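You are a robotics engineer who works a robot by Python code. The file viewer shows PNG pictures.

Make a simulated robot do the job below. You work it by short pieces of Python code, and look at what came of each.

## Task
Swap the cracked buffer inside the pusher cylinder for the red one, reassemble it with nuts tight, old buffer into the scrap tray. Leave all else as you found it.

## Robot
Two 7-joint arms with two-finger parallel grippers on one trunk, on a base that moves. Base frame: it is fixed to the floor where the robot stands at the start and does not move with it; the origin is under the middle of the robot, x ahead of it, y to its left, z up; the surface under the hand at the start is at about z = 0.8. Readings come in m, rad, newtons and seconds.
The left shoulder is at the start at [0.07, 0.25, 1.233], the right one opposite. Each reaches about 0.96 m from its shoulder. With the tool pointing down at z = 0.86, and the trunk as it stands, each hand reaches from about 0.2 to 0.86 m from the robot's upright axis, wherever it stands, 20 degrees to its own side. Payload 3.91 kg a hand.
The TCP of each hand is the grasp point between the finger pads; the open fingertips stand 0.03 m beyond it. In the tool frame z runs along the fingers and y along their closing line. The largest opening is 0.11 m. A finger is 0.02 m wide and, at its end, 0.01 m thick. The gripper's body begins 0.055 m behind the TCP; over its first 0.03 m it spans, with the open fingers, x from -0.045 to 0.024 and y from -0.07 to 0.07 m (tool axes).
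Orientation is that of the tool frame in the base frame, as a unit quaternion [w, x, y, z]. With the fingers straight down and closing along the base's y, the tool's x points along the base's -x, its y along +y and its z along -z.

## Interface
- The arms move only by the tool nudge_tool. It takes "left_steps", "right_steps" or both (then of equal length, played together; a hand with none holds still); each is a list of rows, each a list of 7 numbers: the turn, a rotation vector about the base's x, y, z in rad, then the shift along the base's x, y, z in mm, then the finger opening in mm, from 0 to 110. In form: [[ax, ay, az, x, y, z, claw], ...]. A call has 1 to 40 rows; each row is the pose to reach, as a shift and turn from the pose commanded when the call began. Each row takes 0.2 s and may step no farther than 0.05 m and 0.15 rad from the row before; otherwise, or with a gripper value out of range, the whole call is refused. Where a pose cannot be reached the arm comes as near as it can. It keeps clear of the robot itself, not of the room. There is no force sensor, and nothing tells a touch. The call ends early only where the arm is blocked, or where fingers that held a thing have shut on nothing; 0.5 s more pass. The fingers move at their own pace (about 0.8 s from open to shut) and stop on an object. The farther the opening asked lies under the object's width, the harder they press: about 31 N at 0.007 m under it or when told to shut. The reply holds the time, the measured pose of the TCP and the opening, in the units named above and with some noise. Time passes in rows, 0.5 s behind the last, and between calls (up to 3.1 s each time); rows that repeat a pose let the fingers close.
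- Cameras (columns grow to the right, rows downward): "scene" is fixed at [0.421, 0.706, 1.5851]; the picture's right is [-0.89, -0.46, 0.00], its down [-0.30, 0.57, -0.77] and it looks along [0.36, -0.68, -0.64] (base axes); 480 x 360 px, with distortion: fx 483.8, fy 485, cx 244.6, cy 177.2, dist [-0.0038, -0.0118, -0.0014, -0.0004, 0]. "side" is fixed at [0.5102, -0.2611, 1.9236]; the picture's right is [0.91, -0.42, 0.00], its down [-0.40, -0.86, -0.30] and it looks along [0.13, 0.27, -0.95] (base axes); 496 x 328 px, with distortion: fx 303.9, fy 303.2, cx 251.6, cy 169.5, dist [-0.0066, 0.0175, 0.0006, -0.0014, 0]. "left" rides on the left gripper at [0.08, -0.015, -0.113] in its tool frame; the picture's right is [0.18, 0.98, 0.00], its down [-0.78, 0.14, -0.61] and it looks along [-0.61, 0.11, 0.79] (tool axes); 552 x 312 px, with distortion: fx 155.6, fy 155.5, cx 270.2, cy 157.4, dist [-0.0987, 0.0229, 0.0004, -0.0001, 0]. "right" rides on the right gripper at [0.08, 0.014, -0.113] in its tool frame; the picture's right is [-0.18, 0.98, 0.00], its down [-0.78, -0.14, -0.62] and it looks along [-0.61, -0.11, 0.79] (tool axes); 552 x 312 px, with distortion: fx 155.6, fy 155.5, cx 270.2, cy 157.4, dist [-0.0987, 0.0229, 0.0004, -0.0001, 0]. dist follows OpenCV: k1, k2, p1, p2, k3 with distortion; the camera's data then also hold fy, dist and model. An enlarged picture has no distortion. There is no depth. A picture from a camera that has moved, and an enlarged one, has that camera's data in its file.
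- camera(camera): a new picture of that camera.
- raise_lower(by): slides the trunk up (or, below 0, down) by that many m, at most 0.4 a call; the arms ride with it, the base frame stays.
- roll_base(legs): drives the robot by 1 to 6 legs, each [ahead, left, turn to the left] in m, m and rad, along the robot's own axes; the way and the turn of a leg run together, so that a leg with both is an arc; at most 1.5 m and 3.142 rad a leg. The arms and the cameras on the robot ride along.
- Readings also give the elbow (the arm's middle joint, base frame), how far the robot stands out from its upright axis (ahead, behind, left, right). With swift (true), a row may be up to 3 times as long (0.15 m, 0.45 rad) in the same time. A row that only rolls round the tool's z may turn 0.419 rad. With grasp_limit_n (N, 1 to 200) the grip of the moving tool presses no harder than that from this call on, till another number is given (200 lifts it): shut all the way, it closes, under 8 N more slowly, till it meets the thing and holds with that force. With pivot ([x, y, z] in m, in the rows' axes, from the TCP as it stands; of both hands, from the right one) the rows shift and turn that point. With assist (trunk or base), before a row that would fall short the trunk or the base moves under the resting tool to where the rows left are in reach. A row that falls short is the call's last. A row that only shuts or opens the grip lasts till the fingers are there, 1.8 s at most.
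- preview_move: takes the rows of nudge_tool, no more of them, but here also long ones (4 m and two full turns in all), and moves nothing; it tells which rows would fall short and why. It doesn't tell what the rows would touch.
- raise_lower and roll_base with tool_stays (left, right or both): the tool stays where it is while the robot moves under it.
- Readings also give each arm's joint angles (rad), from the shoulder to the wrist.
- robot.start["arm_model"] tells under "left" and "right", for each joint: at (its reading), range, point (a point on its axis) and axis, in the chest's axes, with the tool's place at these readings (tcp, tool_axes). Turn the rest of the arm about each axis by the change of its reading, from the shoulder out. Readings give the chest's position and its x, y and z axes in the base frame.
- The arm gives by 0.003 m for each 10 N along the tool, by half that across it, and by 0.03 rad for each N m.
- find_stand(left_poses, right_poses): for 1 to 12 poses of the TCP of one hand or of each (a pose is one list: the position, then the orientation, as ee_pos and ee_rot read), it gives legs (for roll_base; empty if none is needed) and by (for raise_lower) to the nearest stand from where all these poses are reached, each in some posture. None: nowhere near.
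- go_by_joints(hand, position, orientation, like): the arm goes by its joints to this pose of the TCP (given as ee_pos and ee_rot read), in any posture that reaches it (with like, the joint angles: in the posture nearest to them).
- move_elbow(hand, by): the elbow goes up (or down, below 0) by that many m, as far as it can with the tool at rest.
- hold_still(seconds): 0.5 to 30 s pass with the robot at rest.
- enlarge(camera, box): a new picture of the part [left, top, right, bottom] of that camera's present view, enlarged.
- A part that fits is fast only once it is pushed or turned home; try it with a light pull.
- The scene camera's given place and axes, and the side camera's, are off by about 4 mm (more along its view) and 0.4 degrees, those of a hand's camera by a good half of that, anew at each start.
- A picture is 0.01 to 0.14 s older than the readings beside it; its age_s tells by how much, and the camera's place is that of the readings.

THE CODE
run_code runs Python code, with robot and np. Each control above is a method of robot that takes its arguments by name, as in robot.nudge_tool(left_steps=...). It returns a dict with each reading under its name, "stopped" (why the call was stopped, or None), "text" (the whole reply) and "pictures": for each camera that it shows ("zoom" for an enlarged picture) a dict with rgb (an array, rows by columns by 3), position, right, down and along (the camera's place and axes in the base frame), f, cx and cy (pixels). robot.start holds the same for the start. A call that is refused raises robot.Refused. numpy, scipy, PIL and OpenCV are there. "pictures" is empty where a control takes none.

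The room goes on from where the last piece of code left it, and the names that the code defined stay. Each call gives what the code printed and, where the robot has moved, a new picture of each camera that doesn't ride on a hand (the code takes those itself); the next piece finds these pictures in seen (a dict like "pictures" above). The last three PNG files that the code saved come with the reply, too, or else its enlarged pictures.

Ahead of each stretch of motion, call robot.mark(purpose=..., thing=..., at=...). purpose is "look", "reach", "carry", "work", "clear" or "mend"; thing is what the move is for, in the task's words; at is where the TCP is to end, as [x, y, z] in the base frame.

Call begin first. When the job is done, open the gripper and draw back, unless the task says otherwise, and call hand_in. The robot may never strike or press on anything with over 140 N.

Request:
begin()

```text
The code runs in /workdir/runs/start0.
t: 0.0
left_ee_pos: [0.4313, 0.2561, 1.2517]
left_ee_rot: [0.0, 0.0, 1.0, -0.002]
left_gripper_width: 0.1099
left_joint angles: [2.217, 1.004, -1.707, 2.117, 2.079, -1.74, 1.134]
left_elbow: [0.2554, 0.5762, 1.3705]
right_ee_pos: [0.4968, -0.0537, 1.2409]
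right_ee_rot: [-0.001, -0.001, 1.0, -0.001]
right_gripper_width: 0.1101
right_joint angles: [1.726, 0.419, -1.222, 1.813, -1.323, 1.93, -1.677]
right_elbow: [0.437, -0.3997, 1.2971]
trunk travel left (down, up): [-0.668, 0.272]
robot x, y, heading: [-0.0022, 0.0017, -0.001]
stands out: [0.543, 0.29, 0.651, 0.469]
chest position: [0.0038, 0.0005, 1.2333]
chest axes: [[1.0, 0.0, -0.0036], [0.0, 1.0, -0.0008], [0.0036, 0.0008, 1.0]]
at 0 s; pictures: scene, side
```

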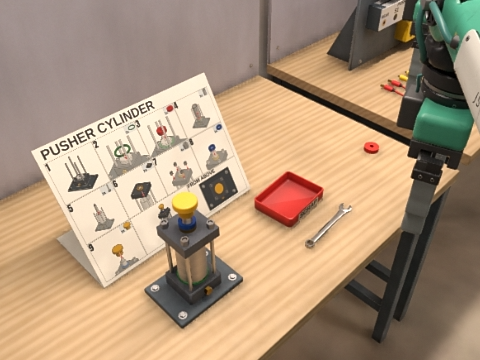

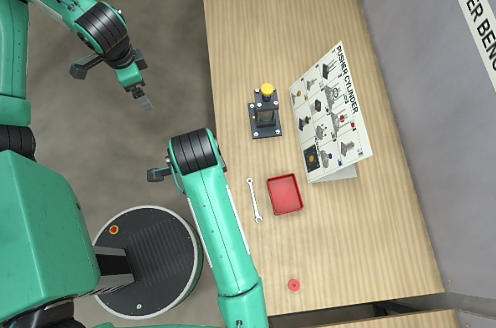

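```python
from PIL import Image
import cv2
print(robot.start.keys())
print(robot.start['arm_model'])
def zoom(cam, box, name=None):
    r = robot.enlarge(camera=cam, box=box)
    p = r['pictures']['zoom']
    if name: Image.fromarray(p['rgb']).save(name)
    return p
p=zoom('scene',[30,70,260,290],'a.png'); print(p['rgb'].shape, {k:v for k,v in p.items() if k!='rgb'})
p=zoom('scene',[130,180,260,330],'b.png')
p=zoom('side',[230,30,390,200],'c.png')
```

```text
dict_keys(['stopped', 'text', 't', 'left_ee_pos', 'left_ee_rot', 'left_gripper_width', 'left_joint angles', 'left_elbow', 'right_ee_pos', 'right_ee_rot', 'right_gripper_width', 'right_joint angles', 'right_elbow', 'trunk travel left (down, up)', 'robot x, y, heading', 'stands out', 'chest position', 'chest axes', 'pictures', 'arm_model'])
{'left': {'at': [2.21709, 1.00426, -1.70641, 2.11639, 2.07886, -1.74027, 1.13394], 'range': [[-1.15192, 2.96706], [-0.40143, 2.56563], [-2.56563, 2.56563], [0.03491, 2.51327], [-2.86234, 2.86234], [-2.00713, 2.00713], [-3.00197, 3.00197]], 'point': [[0.0655, 0.1734, 0.0007], [0.0655, 0.249, 0.0008], [0.1168, 0.3502, 0.0398], [0.2514, 0.5757, 0.1389], [0.3158, 0.4789, 0.1689], [0.4208, 0.2543, 0.2119], [0.4211, 0.2543, 0.1569]], 'axis': [[0.0, -1.0, -0.0008], [-0.6051, -0.0007, 0.7962], [-0.4273, -0.8435, -0.3255], [0.5088, 0.0732, -0.8578], [-0.4171, 0.8926, -0.1711], [-0.9055, -0.4243, -0.0062], [-0.0067, -0.0003, 1.0]], 'slides': [False, False, False, False, False, False, False], 'tcp': [0.422, 0.2544, 0.0219], 'tool_axes': [[-1.0, -0.0013, -0.0067], [-0.0013, 1.0, 0.0003], [0.0067, 0.0003, -1.0]]}, 'right': {'at': [1.72561, 0.41905, -1.22138, 1.81357, -1.32313, 1.92999, -1.67726], 'range': [[-1.15192, 2.96706], [-0.40143, 2.56563], [-2.56563, 2.56563], [0.03491, 2.51327], [-2.86234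, 2.86234], [-2.00713, 2.00713], [-3.00197, 3.00197]], 'point': [[0.0655, -0.1754, 0.0004], [0.0655, -0.251, 0.0004], [0.1738, -0.2999, 0.0176], [0.4328, -0.3967, 0.0658], [0.4634, -0.2902, 0.1123], [0.4878, -0.0561, 0.2011], [0.4882, -0.0561, 0.1461]], 'axis': [[0.0, -1.0, -0.0008], [0.1577, 0.0008, -0.9875], [0.9021, -0.4069, 0.1437], [-0.2857, -0.3135, 0.9056], [0.0971, 0.9306, 0.3528], [-0.9943, 0.1061, -0.0062], [0.0063, 0.0007, -1.0]], 'slides': [False, False, False, False, False, False, False], 'tcp': [0.489, -0.056, 0.0111], 'tool_axes': [[-1.0, -0.0001, -0.0063], [-0.0001, 1.0, 0.0007], [0.0063, 0.0007, -1.0]]}}
(358, 480, 3) {'position': array([0.421 , 0.706 , 1.5851]), 'right': array([-0.8863, -0.4631,  0.    ]), 'down': array([-0.2961,  0.5668, -0.7688]), 'along': array([ 0.356 , -0.6814, -0.6395]), 'f': 788.9, 'cx': 402.5, 'cy': 174.2, 'age_s': 0.017}
at 0 s; pictures: a.png, b.png, c.png
```

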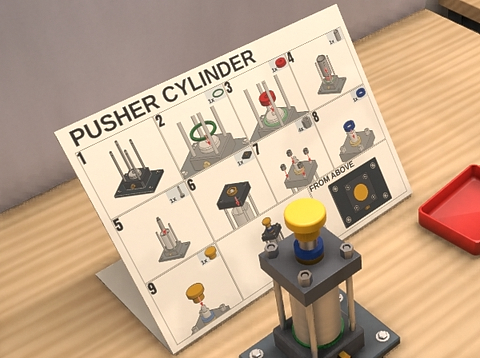

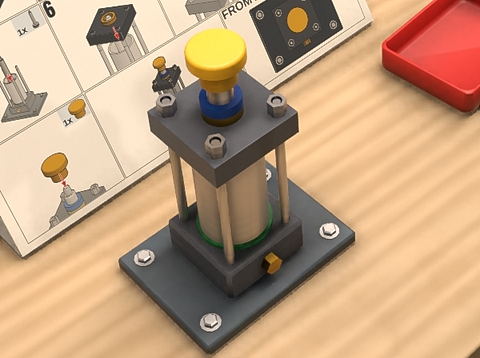

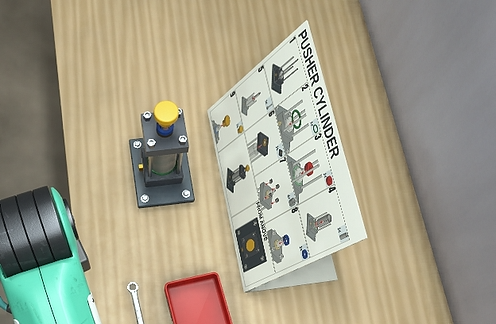

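```python
def big(p, s=2):
    return cv2.resize(p['rgb'],None,fx=s,fy=s,interpolation=cv2.INTER_CUBIC)
def sv(a,n): Image.fromarray(a).save(n)
sv(big(zoom('scene',[55,120,145,200])),'a.png')
sv(big(zoom('scene',[135,85,225,160])),'b.png')
sv(big(zoom('scene',[80,165,170,240])),'c.png')
```

```text
at 0 s; pictures: a.png, b.png, c.png
```

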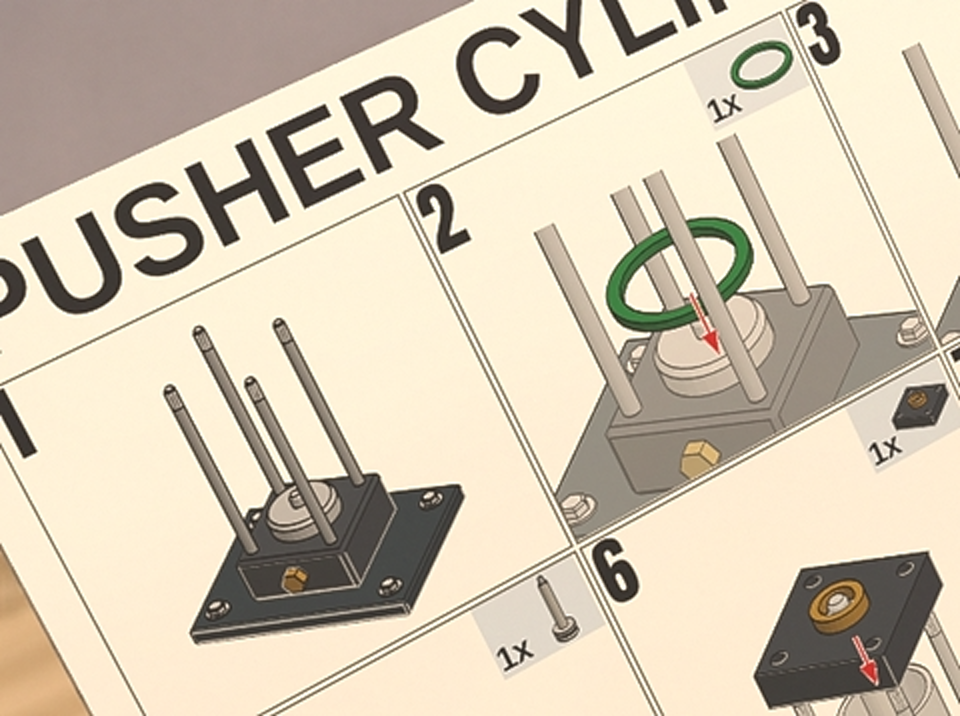

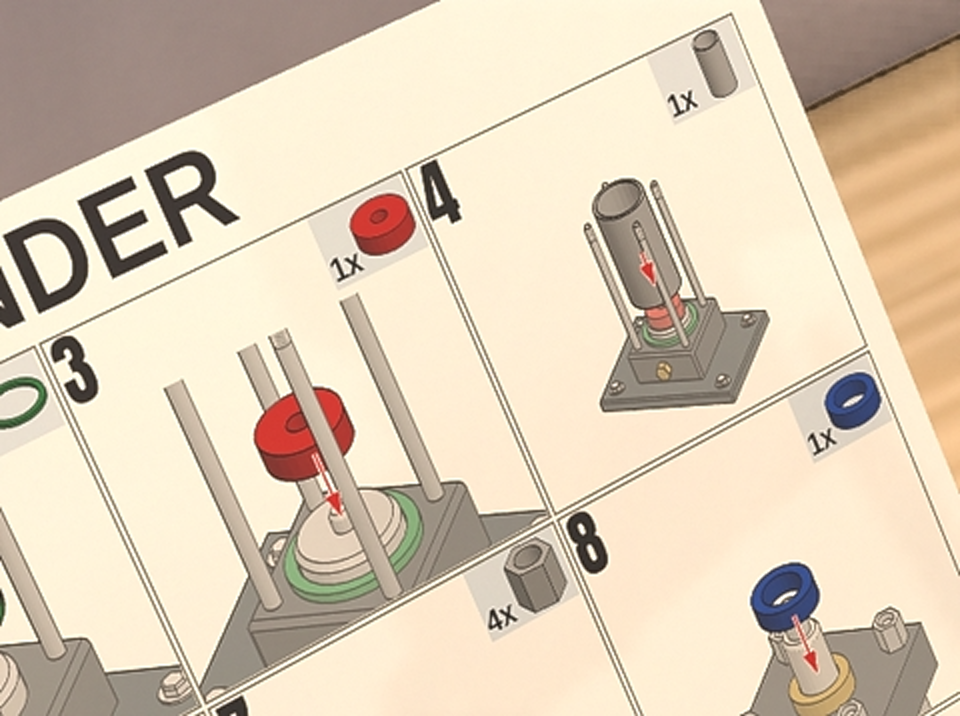

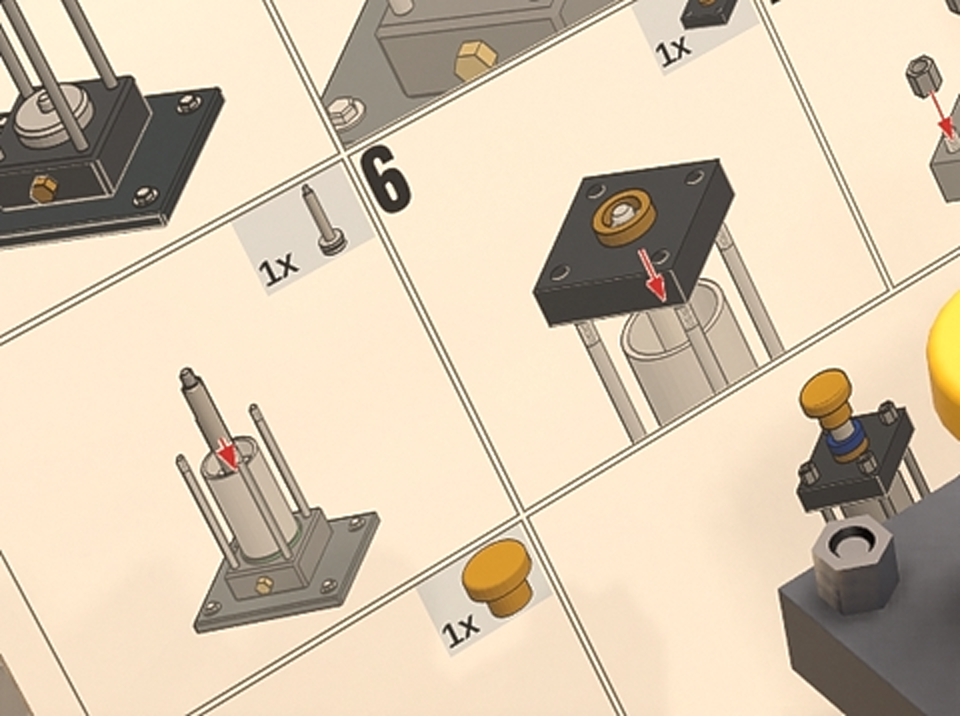

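```python
sv(big(zoom('scene',[155,130,245,205])),'a.png')
sv(big(zoom('scene',[95,195,185,280])),'b.png')
sv(big(zoom('scene',[150,185,230,255])),'c.png')
```

```text
at 0 s; pictures: a.png, b.png, c.png
```

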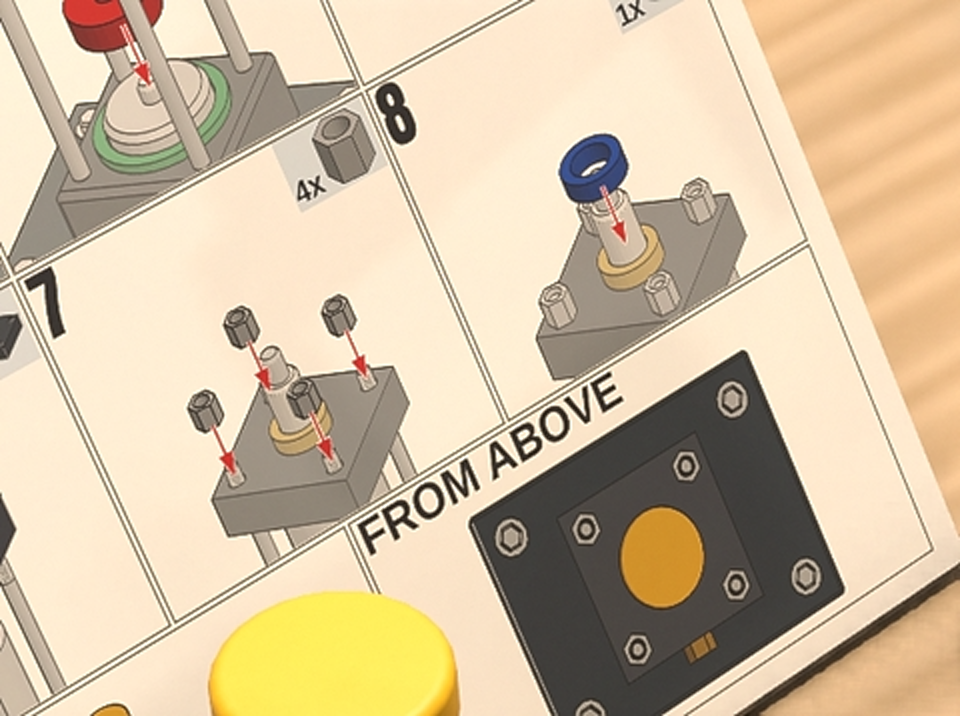

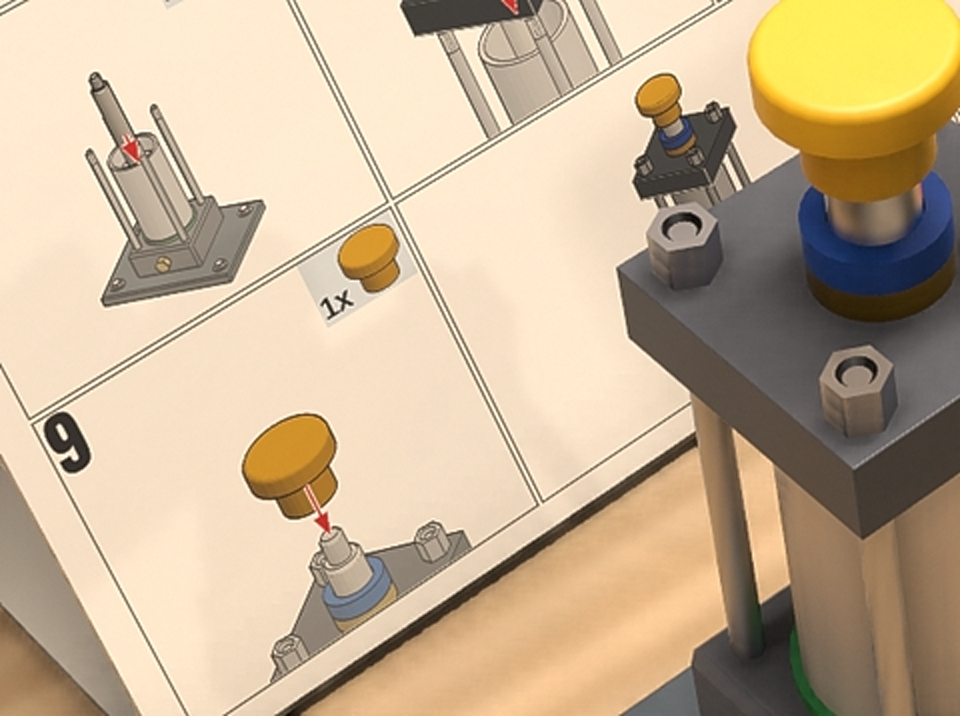

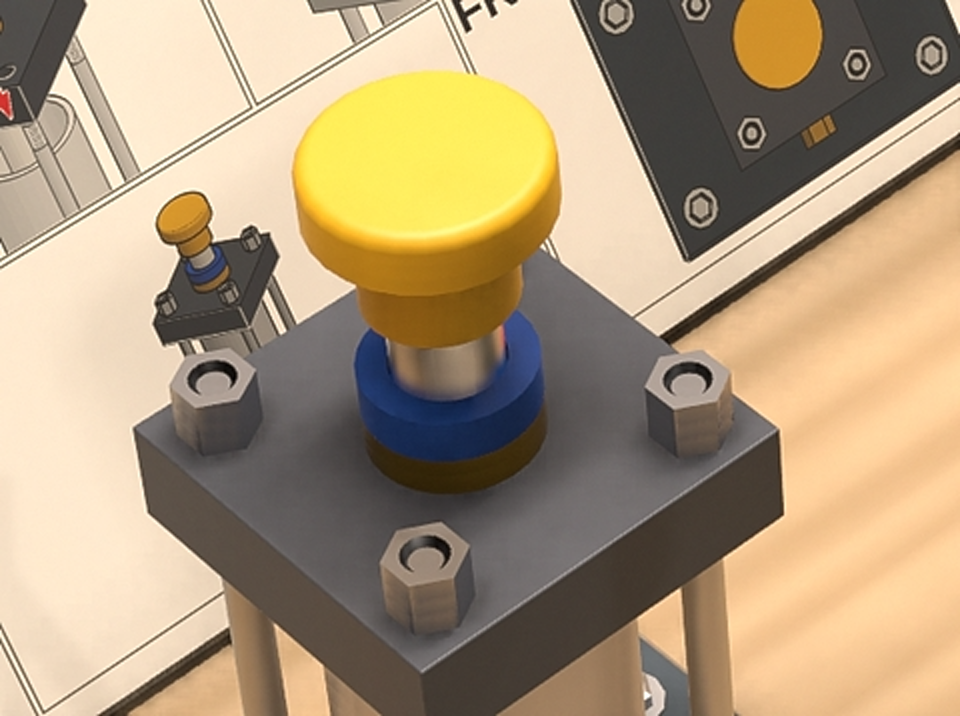

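```python
sv(big(zoom('scene',[295,195,365,255])),'a.png')
sv(big(zoom('scene',[245,130,395,235])),'b.png')
sv(big(zoom('side',[225,75,315,145])),'c.png')
```

```text
at 0 s; pictures: a.png, b.png, c.png
```

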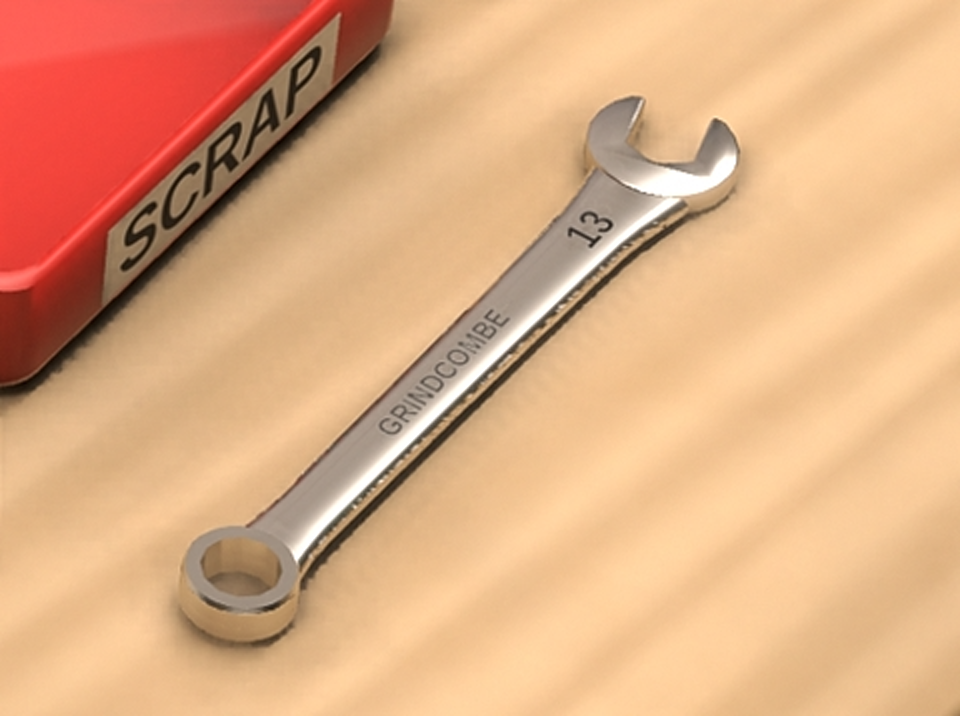

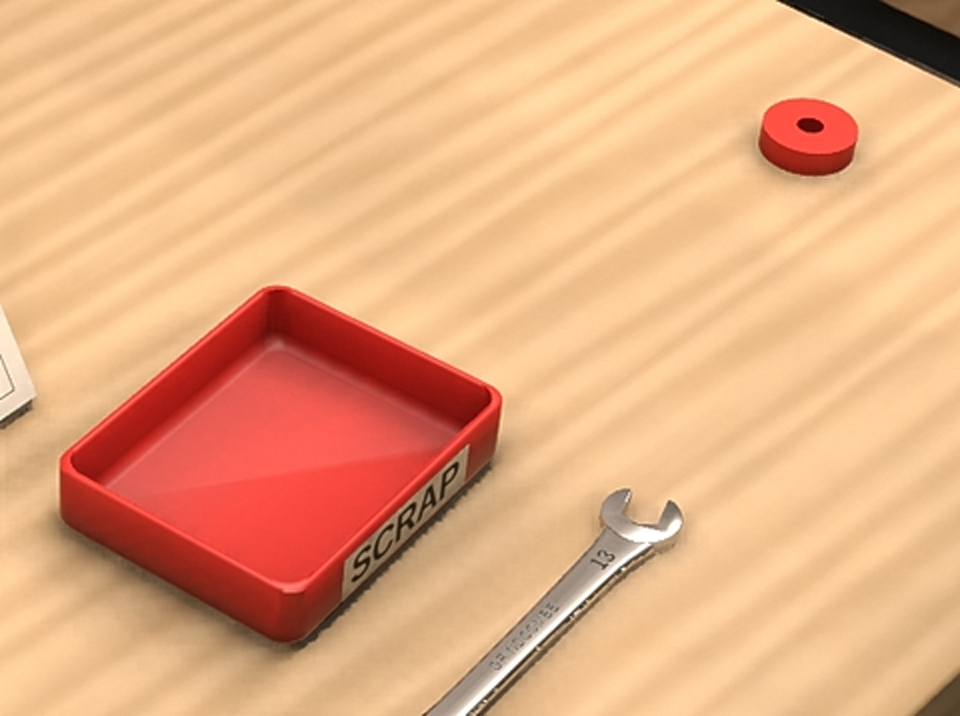

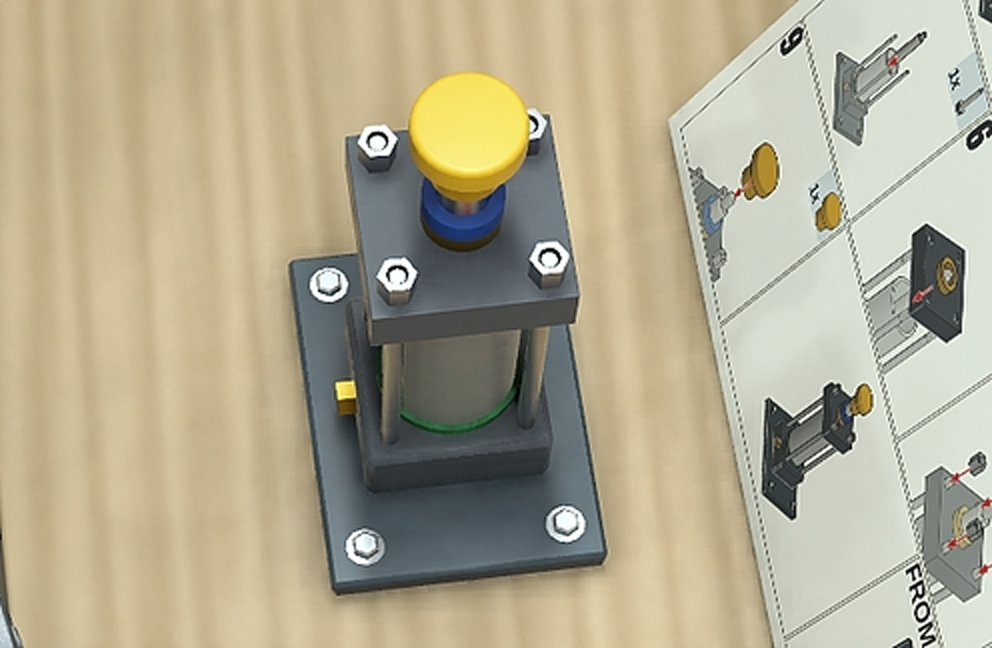

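```python
def cam(c):
    r=robot.camera(camera=c); return r['pictures'][c]
pl=cam('left'); pr=cam('right')
print({k:v for k,v in pl.items() if k!='rgb'})
print({k:v for k,v in pr.items() if k!='rgb'})
sv(big(pl),'a.png'); sv(big(pr),'b.png')
sv(big(zoom('side',[225,165,315,230])),'c.png')
```

```text
{'position': array([0.3504, 0.2411, 1.364 ]), 'right': array([-0.1807,  0.9836, -0.0013]), 'down': array([0.7752, 0.1432, 0.6153]), 'along': array([ 0.6053,  0.1102, -0.7882]), 'f': 155.6, 'cx': 270.2, 'cy': 157.4, 'fy': 155.5, 'dist': array([-0.0987,  0.0229,  0.0004, -0.0001,  0.    ]), 'model': 'radial', 'age_s': 0.038}
{'position': array([ 0.4179, -0.0391,  1.3527]), 'right': array([ 0.1778,  0.9841, -0.    ]), 'down': array([ 0.7755, -0.1401,  0.6156]), 'along': array([ 0.6058, -0.1095, -0.7881]), 'f': 155.6, 'cx': 270.2, 'cy': 157.4, 'fy': 155.5, 'dist': array([-0.0987,  0.0229,  0.0004, -0.0001,  0.    ]), 'model': 'radial', 'age_s': 0.015}
at 0 s; pictures: a.png, b.png, c.png
```

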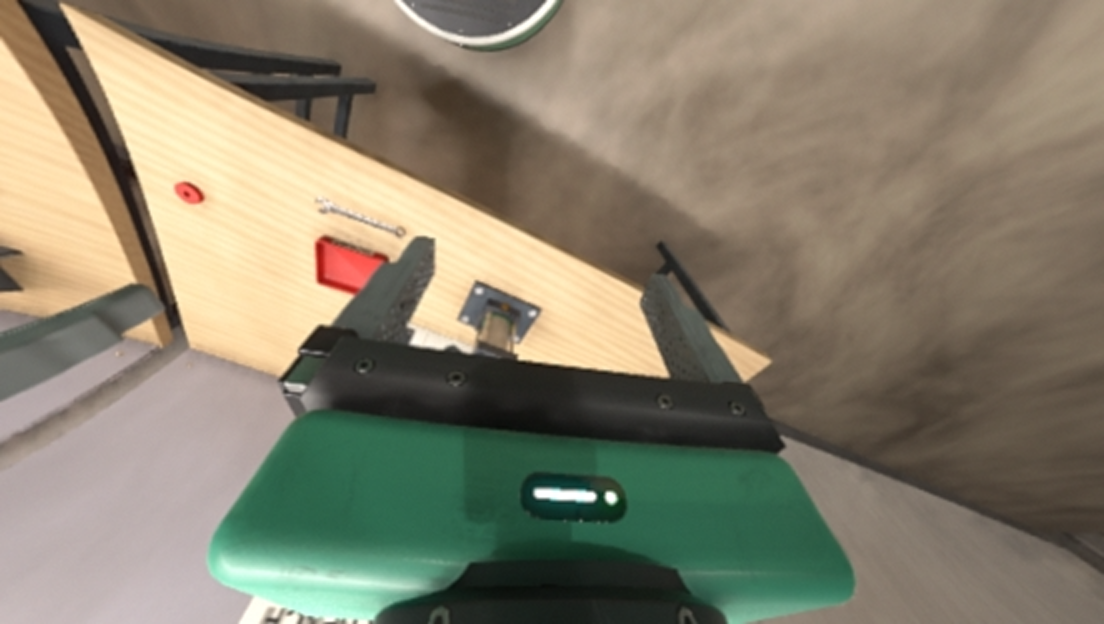

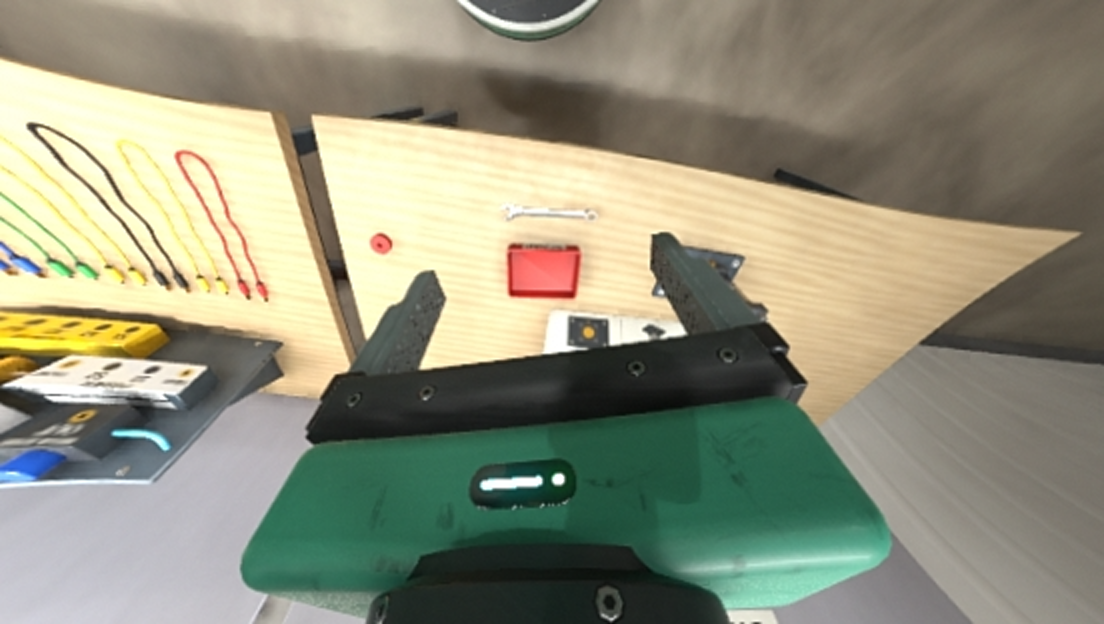

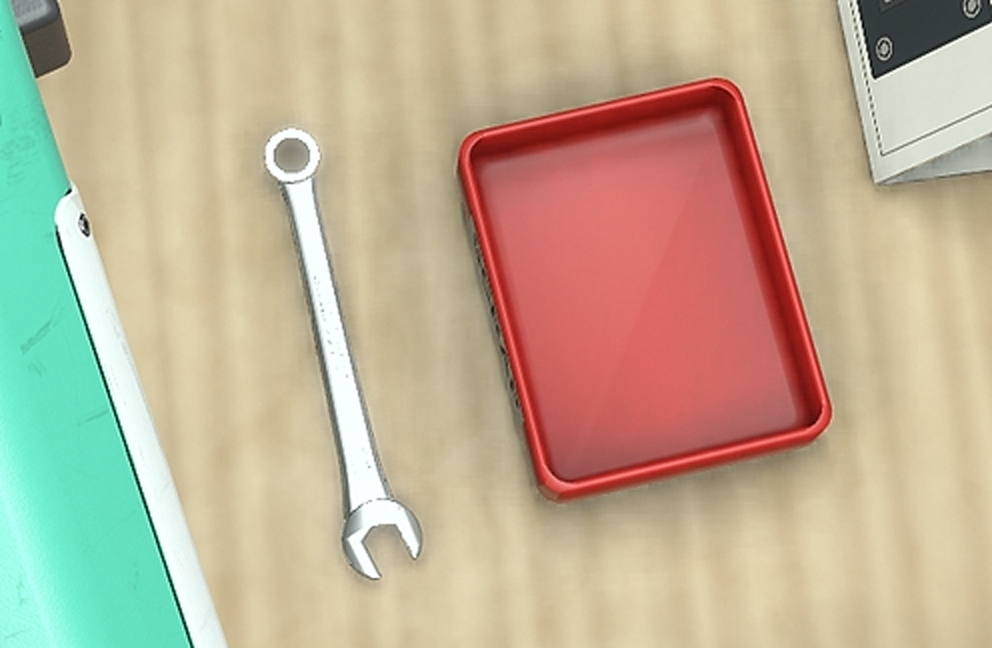

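```python
from scipy.spatial.transform import Rotation as Rot
from scipy.optimize import least_squares
np.set_printoptions(precision=4,suppress=True,linewidth=150)
def ray(p,u,v):
    x=(u-p['cx'])/p['f']; y=(v-p['cy'])/p.get('fy',p['f'])
    if 'dist' in p and p['dist'] is not None:
        K=np.array([[p['f'],0,p['cx']],[0,p.get('fy',p['f']),p['cy']],[0,0,1]])
        x,y=cv2.undistortPoints(np.array([[[u,v]]],float),K,np.array(p['dist'],float))[0,0]
    d=p['along']+x*p['right']+y*p['down']
    return np.array(p['position']), d/np.linalg.norm(d)
def proj(p,X):
    X=np.atleast_2d(X)-p['position']
    z=X@p['along']; x=X@p['right']/z; y=X@p['down']/z
    if 'dist' in p and p['dist'] is not None:
        k1,k2,p1,p2,k3=p['dist']; r2=x*x+y*y; s=1+k1*r2+k2*r2*r2+k3*r2**3
        x,y=x*s+2*p1*x*y+p2*(r2+2*x*x), y*s+p1*(r2+2*y*y)+2*p2*x*y
    return np.c_[p['cx']+p['f']*x, p['cy']+p.get('fy',p['f'])*y]
def tri(rays):
    A=np.zeros((3,3)); b=np.zeros(3)
    for o,d in rays:
        M=np.eye(3)-np.outer(d,d); A+=M; b+=M@o
    X=np.linalg.solve(A,b)
    return X,[round(float(np.linalg.norm(np.cross(X-o,d)))*1000,2) for o,d in rays]
def onz(r,z):
    o,d=r; return o+d*(z-o[2])/d[2]
def r2(p,u,v,s=2): return ray(p,(u+0.5)/s-0.5,(v+0.5)/s-0.5)
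S0=zoom('scene',[148,188,228,248]); D0=zoom('side',[223,75,306,130]); S1=zoom('scene',[140,250,250,332])
D1=zoom('side',[223,92,306,147])
sv(big(S0),'a.png'); sv(big(D0),'b.png'); sv(big(S1),'c.png')
print(S0['f'],D0['f'])
```

```text
2893.5 1782.0
at 0 s; pictures: a.png, b.png, c.png
```

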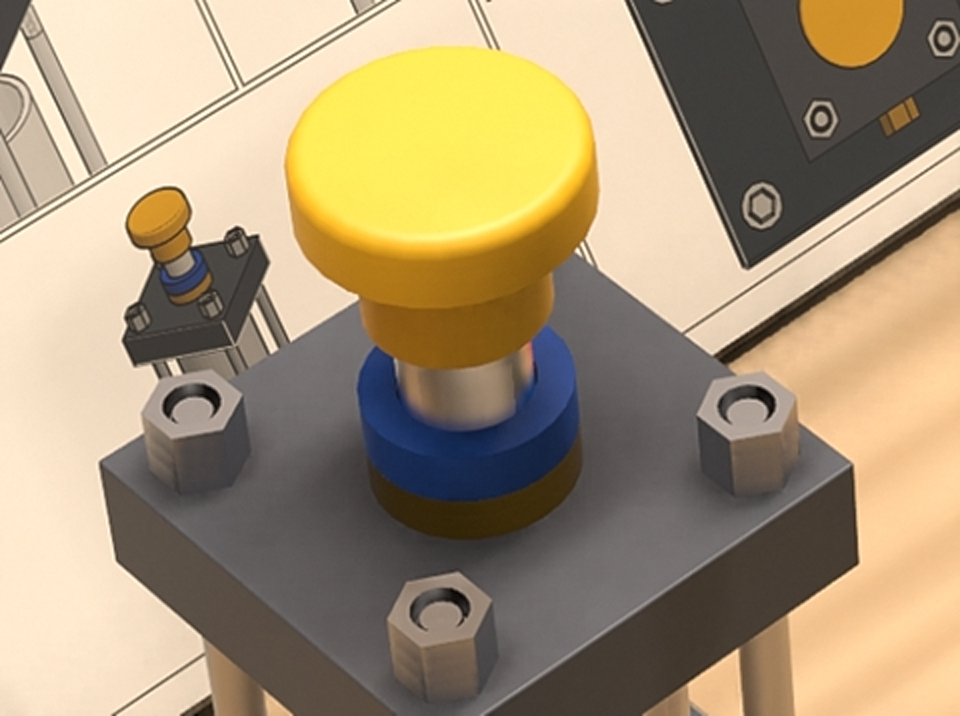

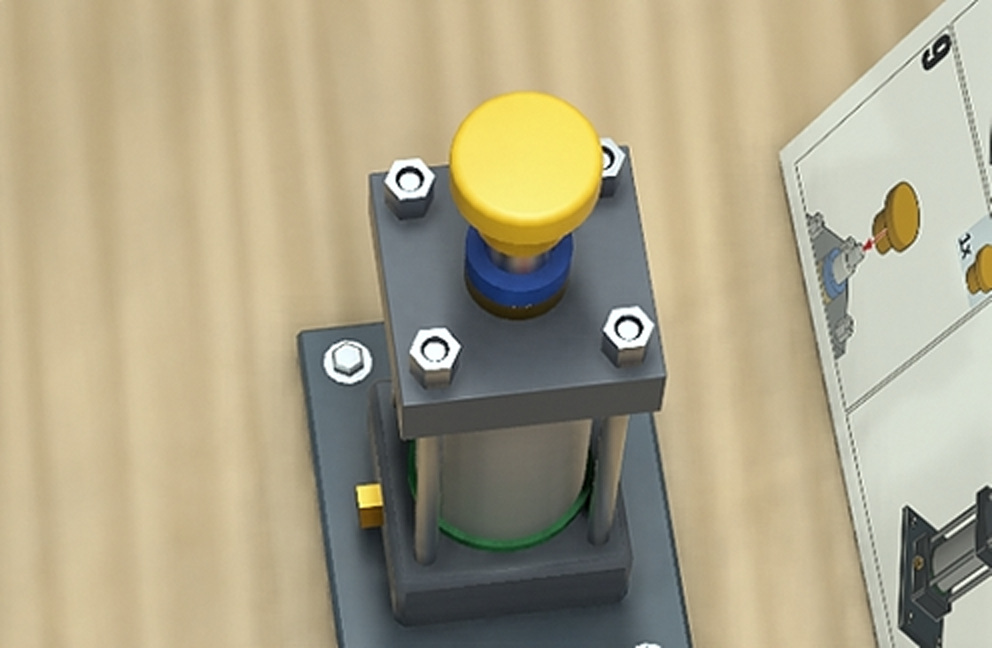

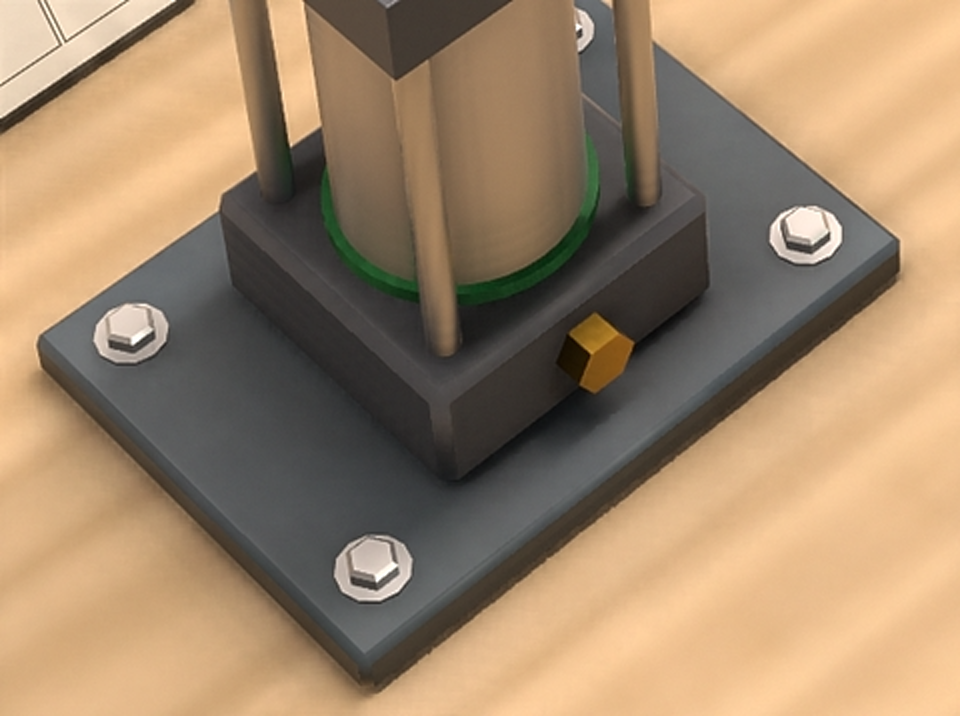

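```python
for n,a,b in [('A',(441,609),(409,180)),('B',(192,403),(604,158)),('D',(747,405),(435,350)),('knob',(441,146),(526,156)),('capcornerD',(853,465),(401,404)),('capB',(101,462),(628,146))]:
    print(n,*tri([r2(S0,*a),r2(D0,*b)]))
print('bolt',*tri([r2(S1,373,558),r2(D0,348,357)]))
print('plate corner',*tri([r2(S1,369,660),r2(D0,300,333)]))
print('rodD base',*tri([r2(S1,644,196),r2(D0,426,556)]))
S2=zoom('scene',[290,190,370,250]); D2=zoom('side',[223,172,306,227]); S3=zoom('scene',[330,120,410,180]); D3=zoom('side',[250,257,333,312])
sv(big(S2),'a.png'); sv(big(D2),'b.png'); sv(np.vstack([big(S3)[:,:960],big(D3)[:,:960]]),'c.png')
```

```text
A [0.7707 0.2612 0.991 ] [4.4, 4.4]
B [0.8262 0.2432 0.9904] [5.21, 5.21]
D [0.7534 0.2067 0.9906] [4.32, 4.32]
knob [0.7893 0.2255 1.0418] [4.64, 4.64]
capcornerD [0.7397 0.2005 0.9791] [4.28, 4.28]
capB [0.8388 0.2502 0.9787] [5.12, 5.12]
bolt [0.7672 0.2981 0.8288] [5.1, 5.1]
plate corner [0.7571 0.3163 0.8234] [5.35, 5.35]
rodD base [0.7533 0.2069 0.8553] [4.84, 4.84]
at 0 s; pictures: a.png, b.png, c.png
```

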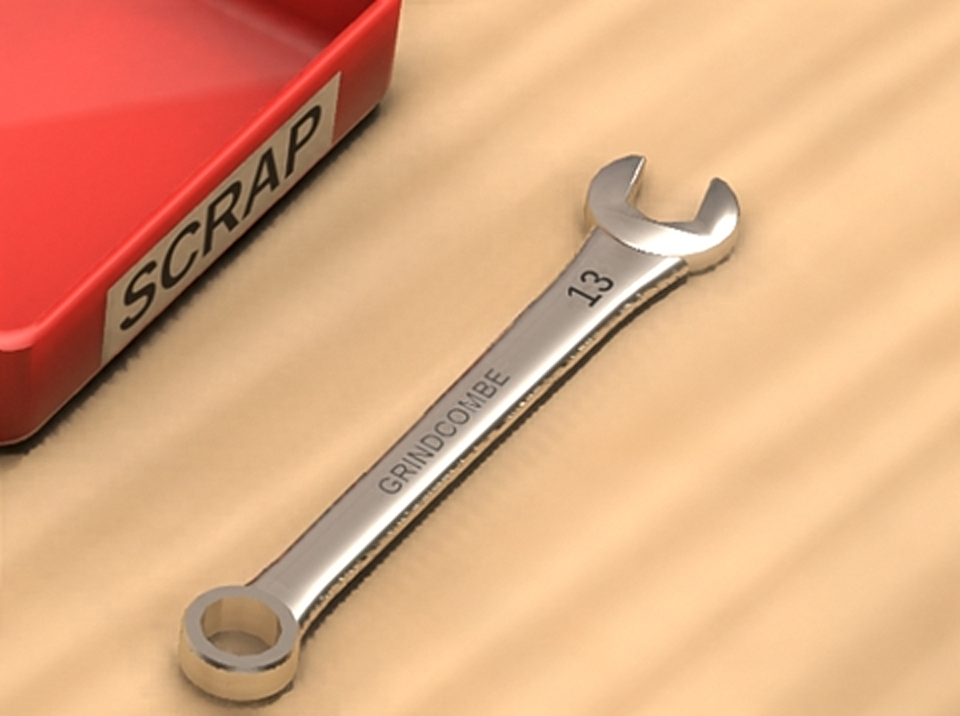

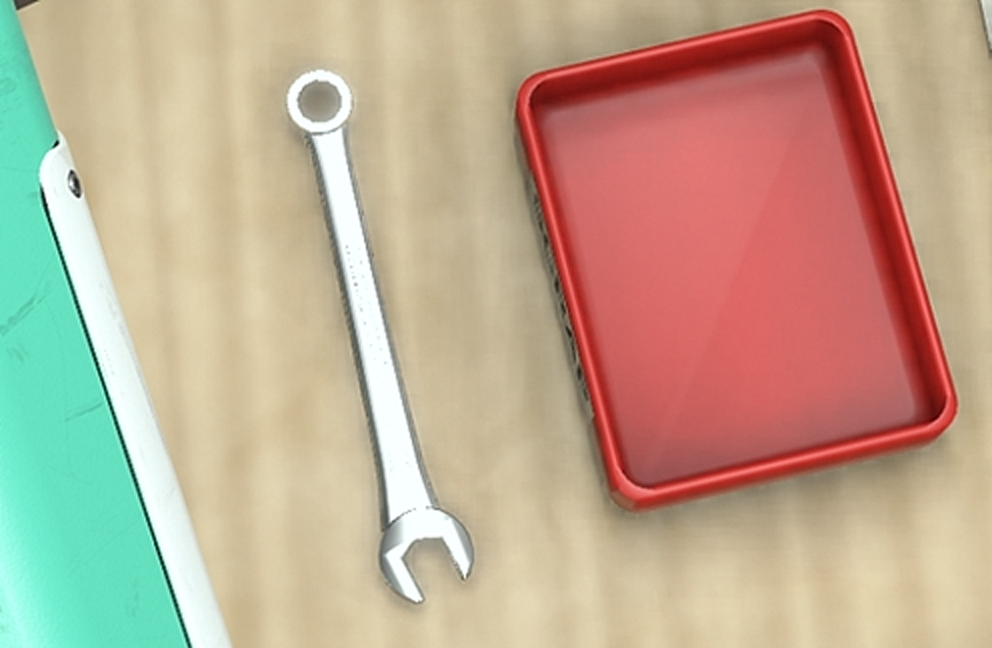

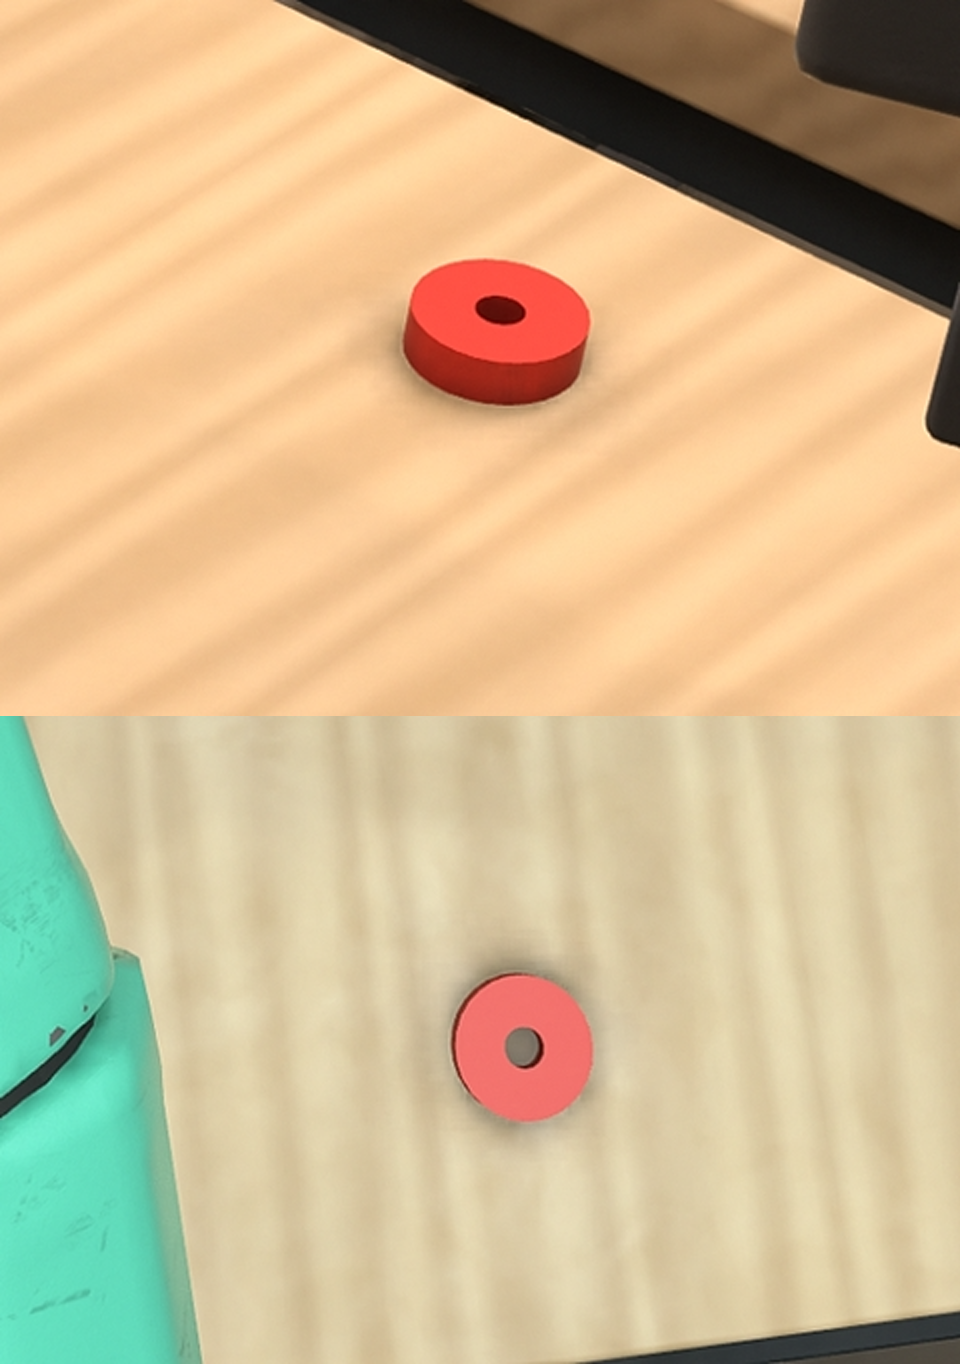

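```python
print('ring',*tri([r2(S2,241,623),r2(D2,320,100)]))
print('red',*tri([r2(S3,500,310),r2(D3,524,1048-716)]))
L1=zoom('left',[215,130,307,182]); L2=zoom('left',[135,88,227,140]); L3=zoom('left',[60,70,152,122])
R1=zoom('right',[305,110,397,162]); R2=zoom('right',[230,95,322,147]); R3=zoom('right',[150,95,242,147])
sv(np.vstack([big(L1),big(R1)]),'a.png'); sv(np.vstack([big(L2),big(R2)]),'b.png'); sv(np.vstack([big(L3),big(R3)]),'c.png')
print(L1['rgb'].shape,{k:v for k,v in L1.items() if k!='rgb'})
print({k:v for k,v in L2.items() if k!='rgb'})
```

```text
ring [0.6275 0.0179 0.8203] [4.15, 4.15]
red [ 0.6092 -0.3808  0.8214] [4.16, 4.16]
(315, 552, 3) {'position': array([0.3504, 0.2411, 1.364 ]), 'right': array([-0.1807,  0.9836, -0.0013]), 'down': array([0.7752, 0.1432, 0.6153]), 'along': array([ 0.6053,  0.1102, -0.7882]), 'f': 921.7, 'cx': 332.1, 'cy': 165.7, 'age_s': 0.038}
{'position': array([0.3504, 0.2411, 1.364 ]), 'right': array([-0.1807,  0.9836, -0.0013]), 'down': array([0.7752, 0.1432, 0.6153]), 'along': array([ 0.6053,  0.1102, -0.7882]), 'f': 827.4, 'cx': 783.8, 'cy': 405.5, 'age_s': 0.038}
at 0 s; pictures: a.png, b.png, c.png
```

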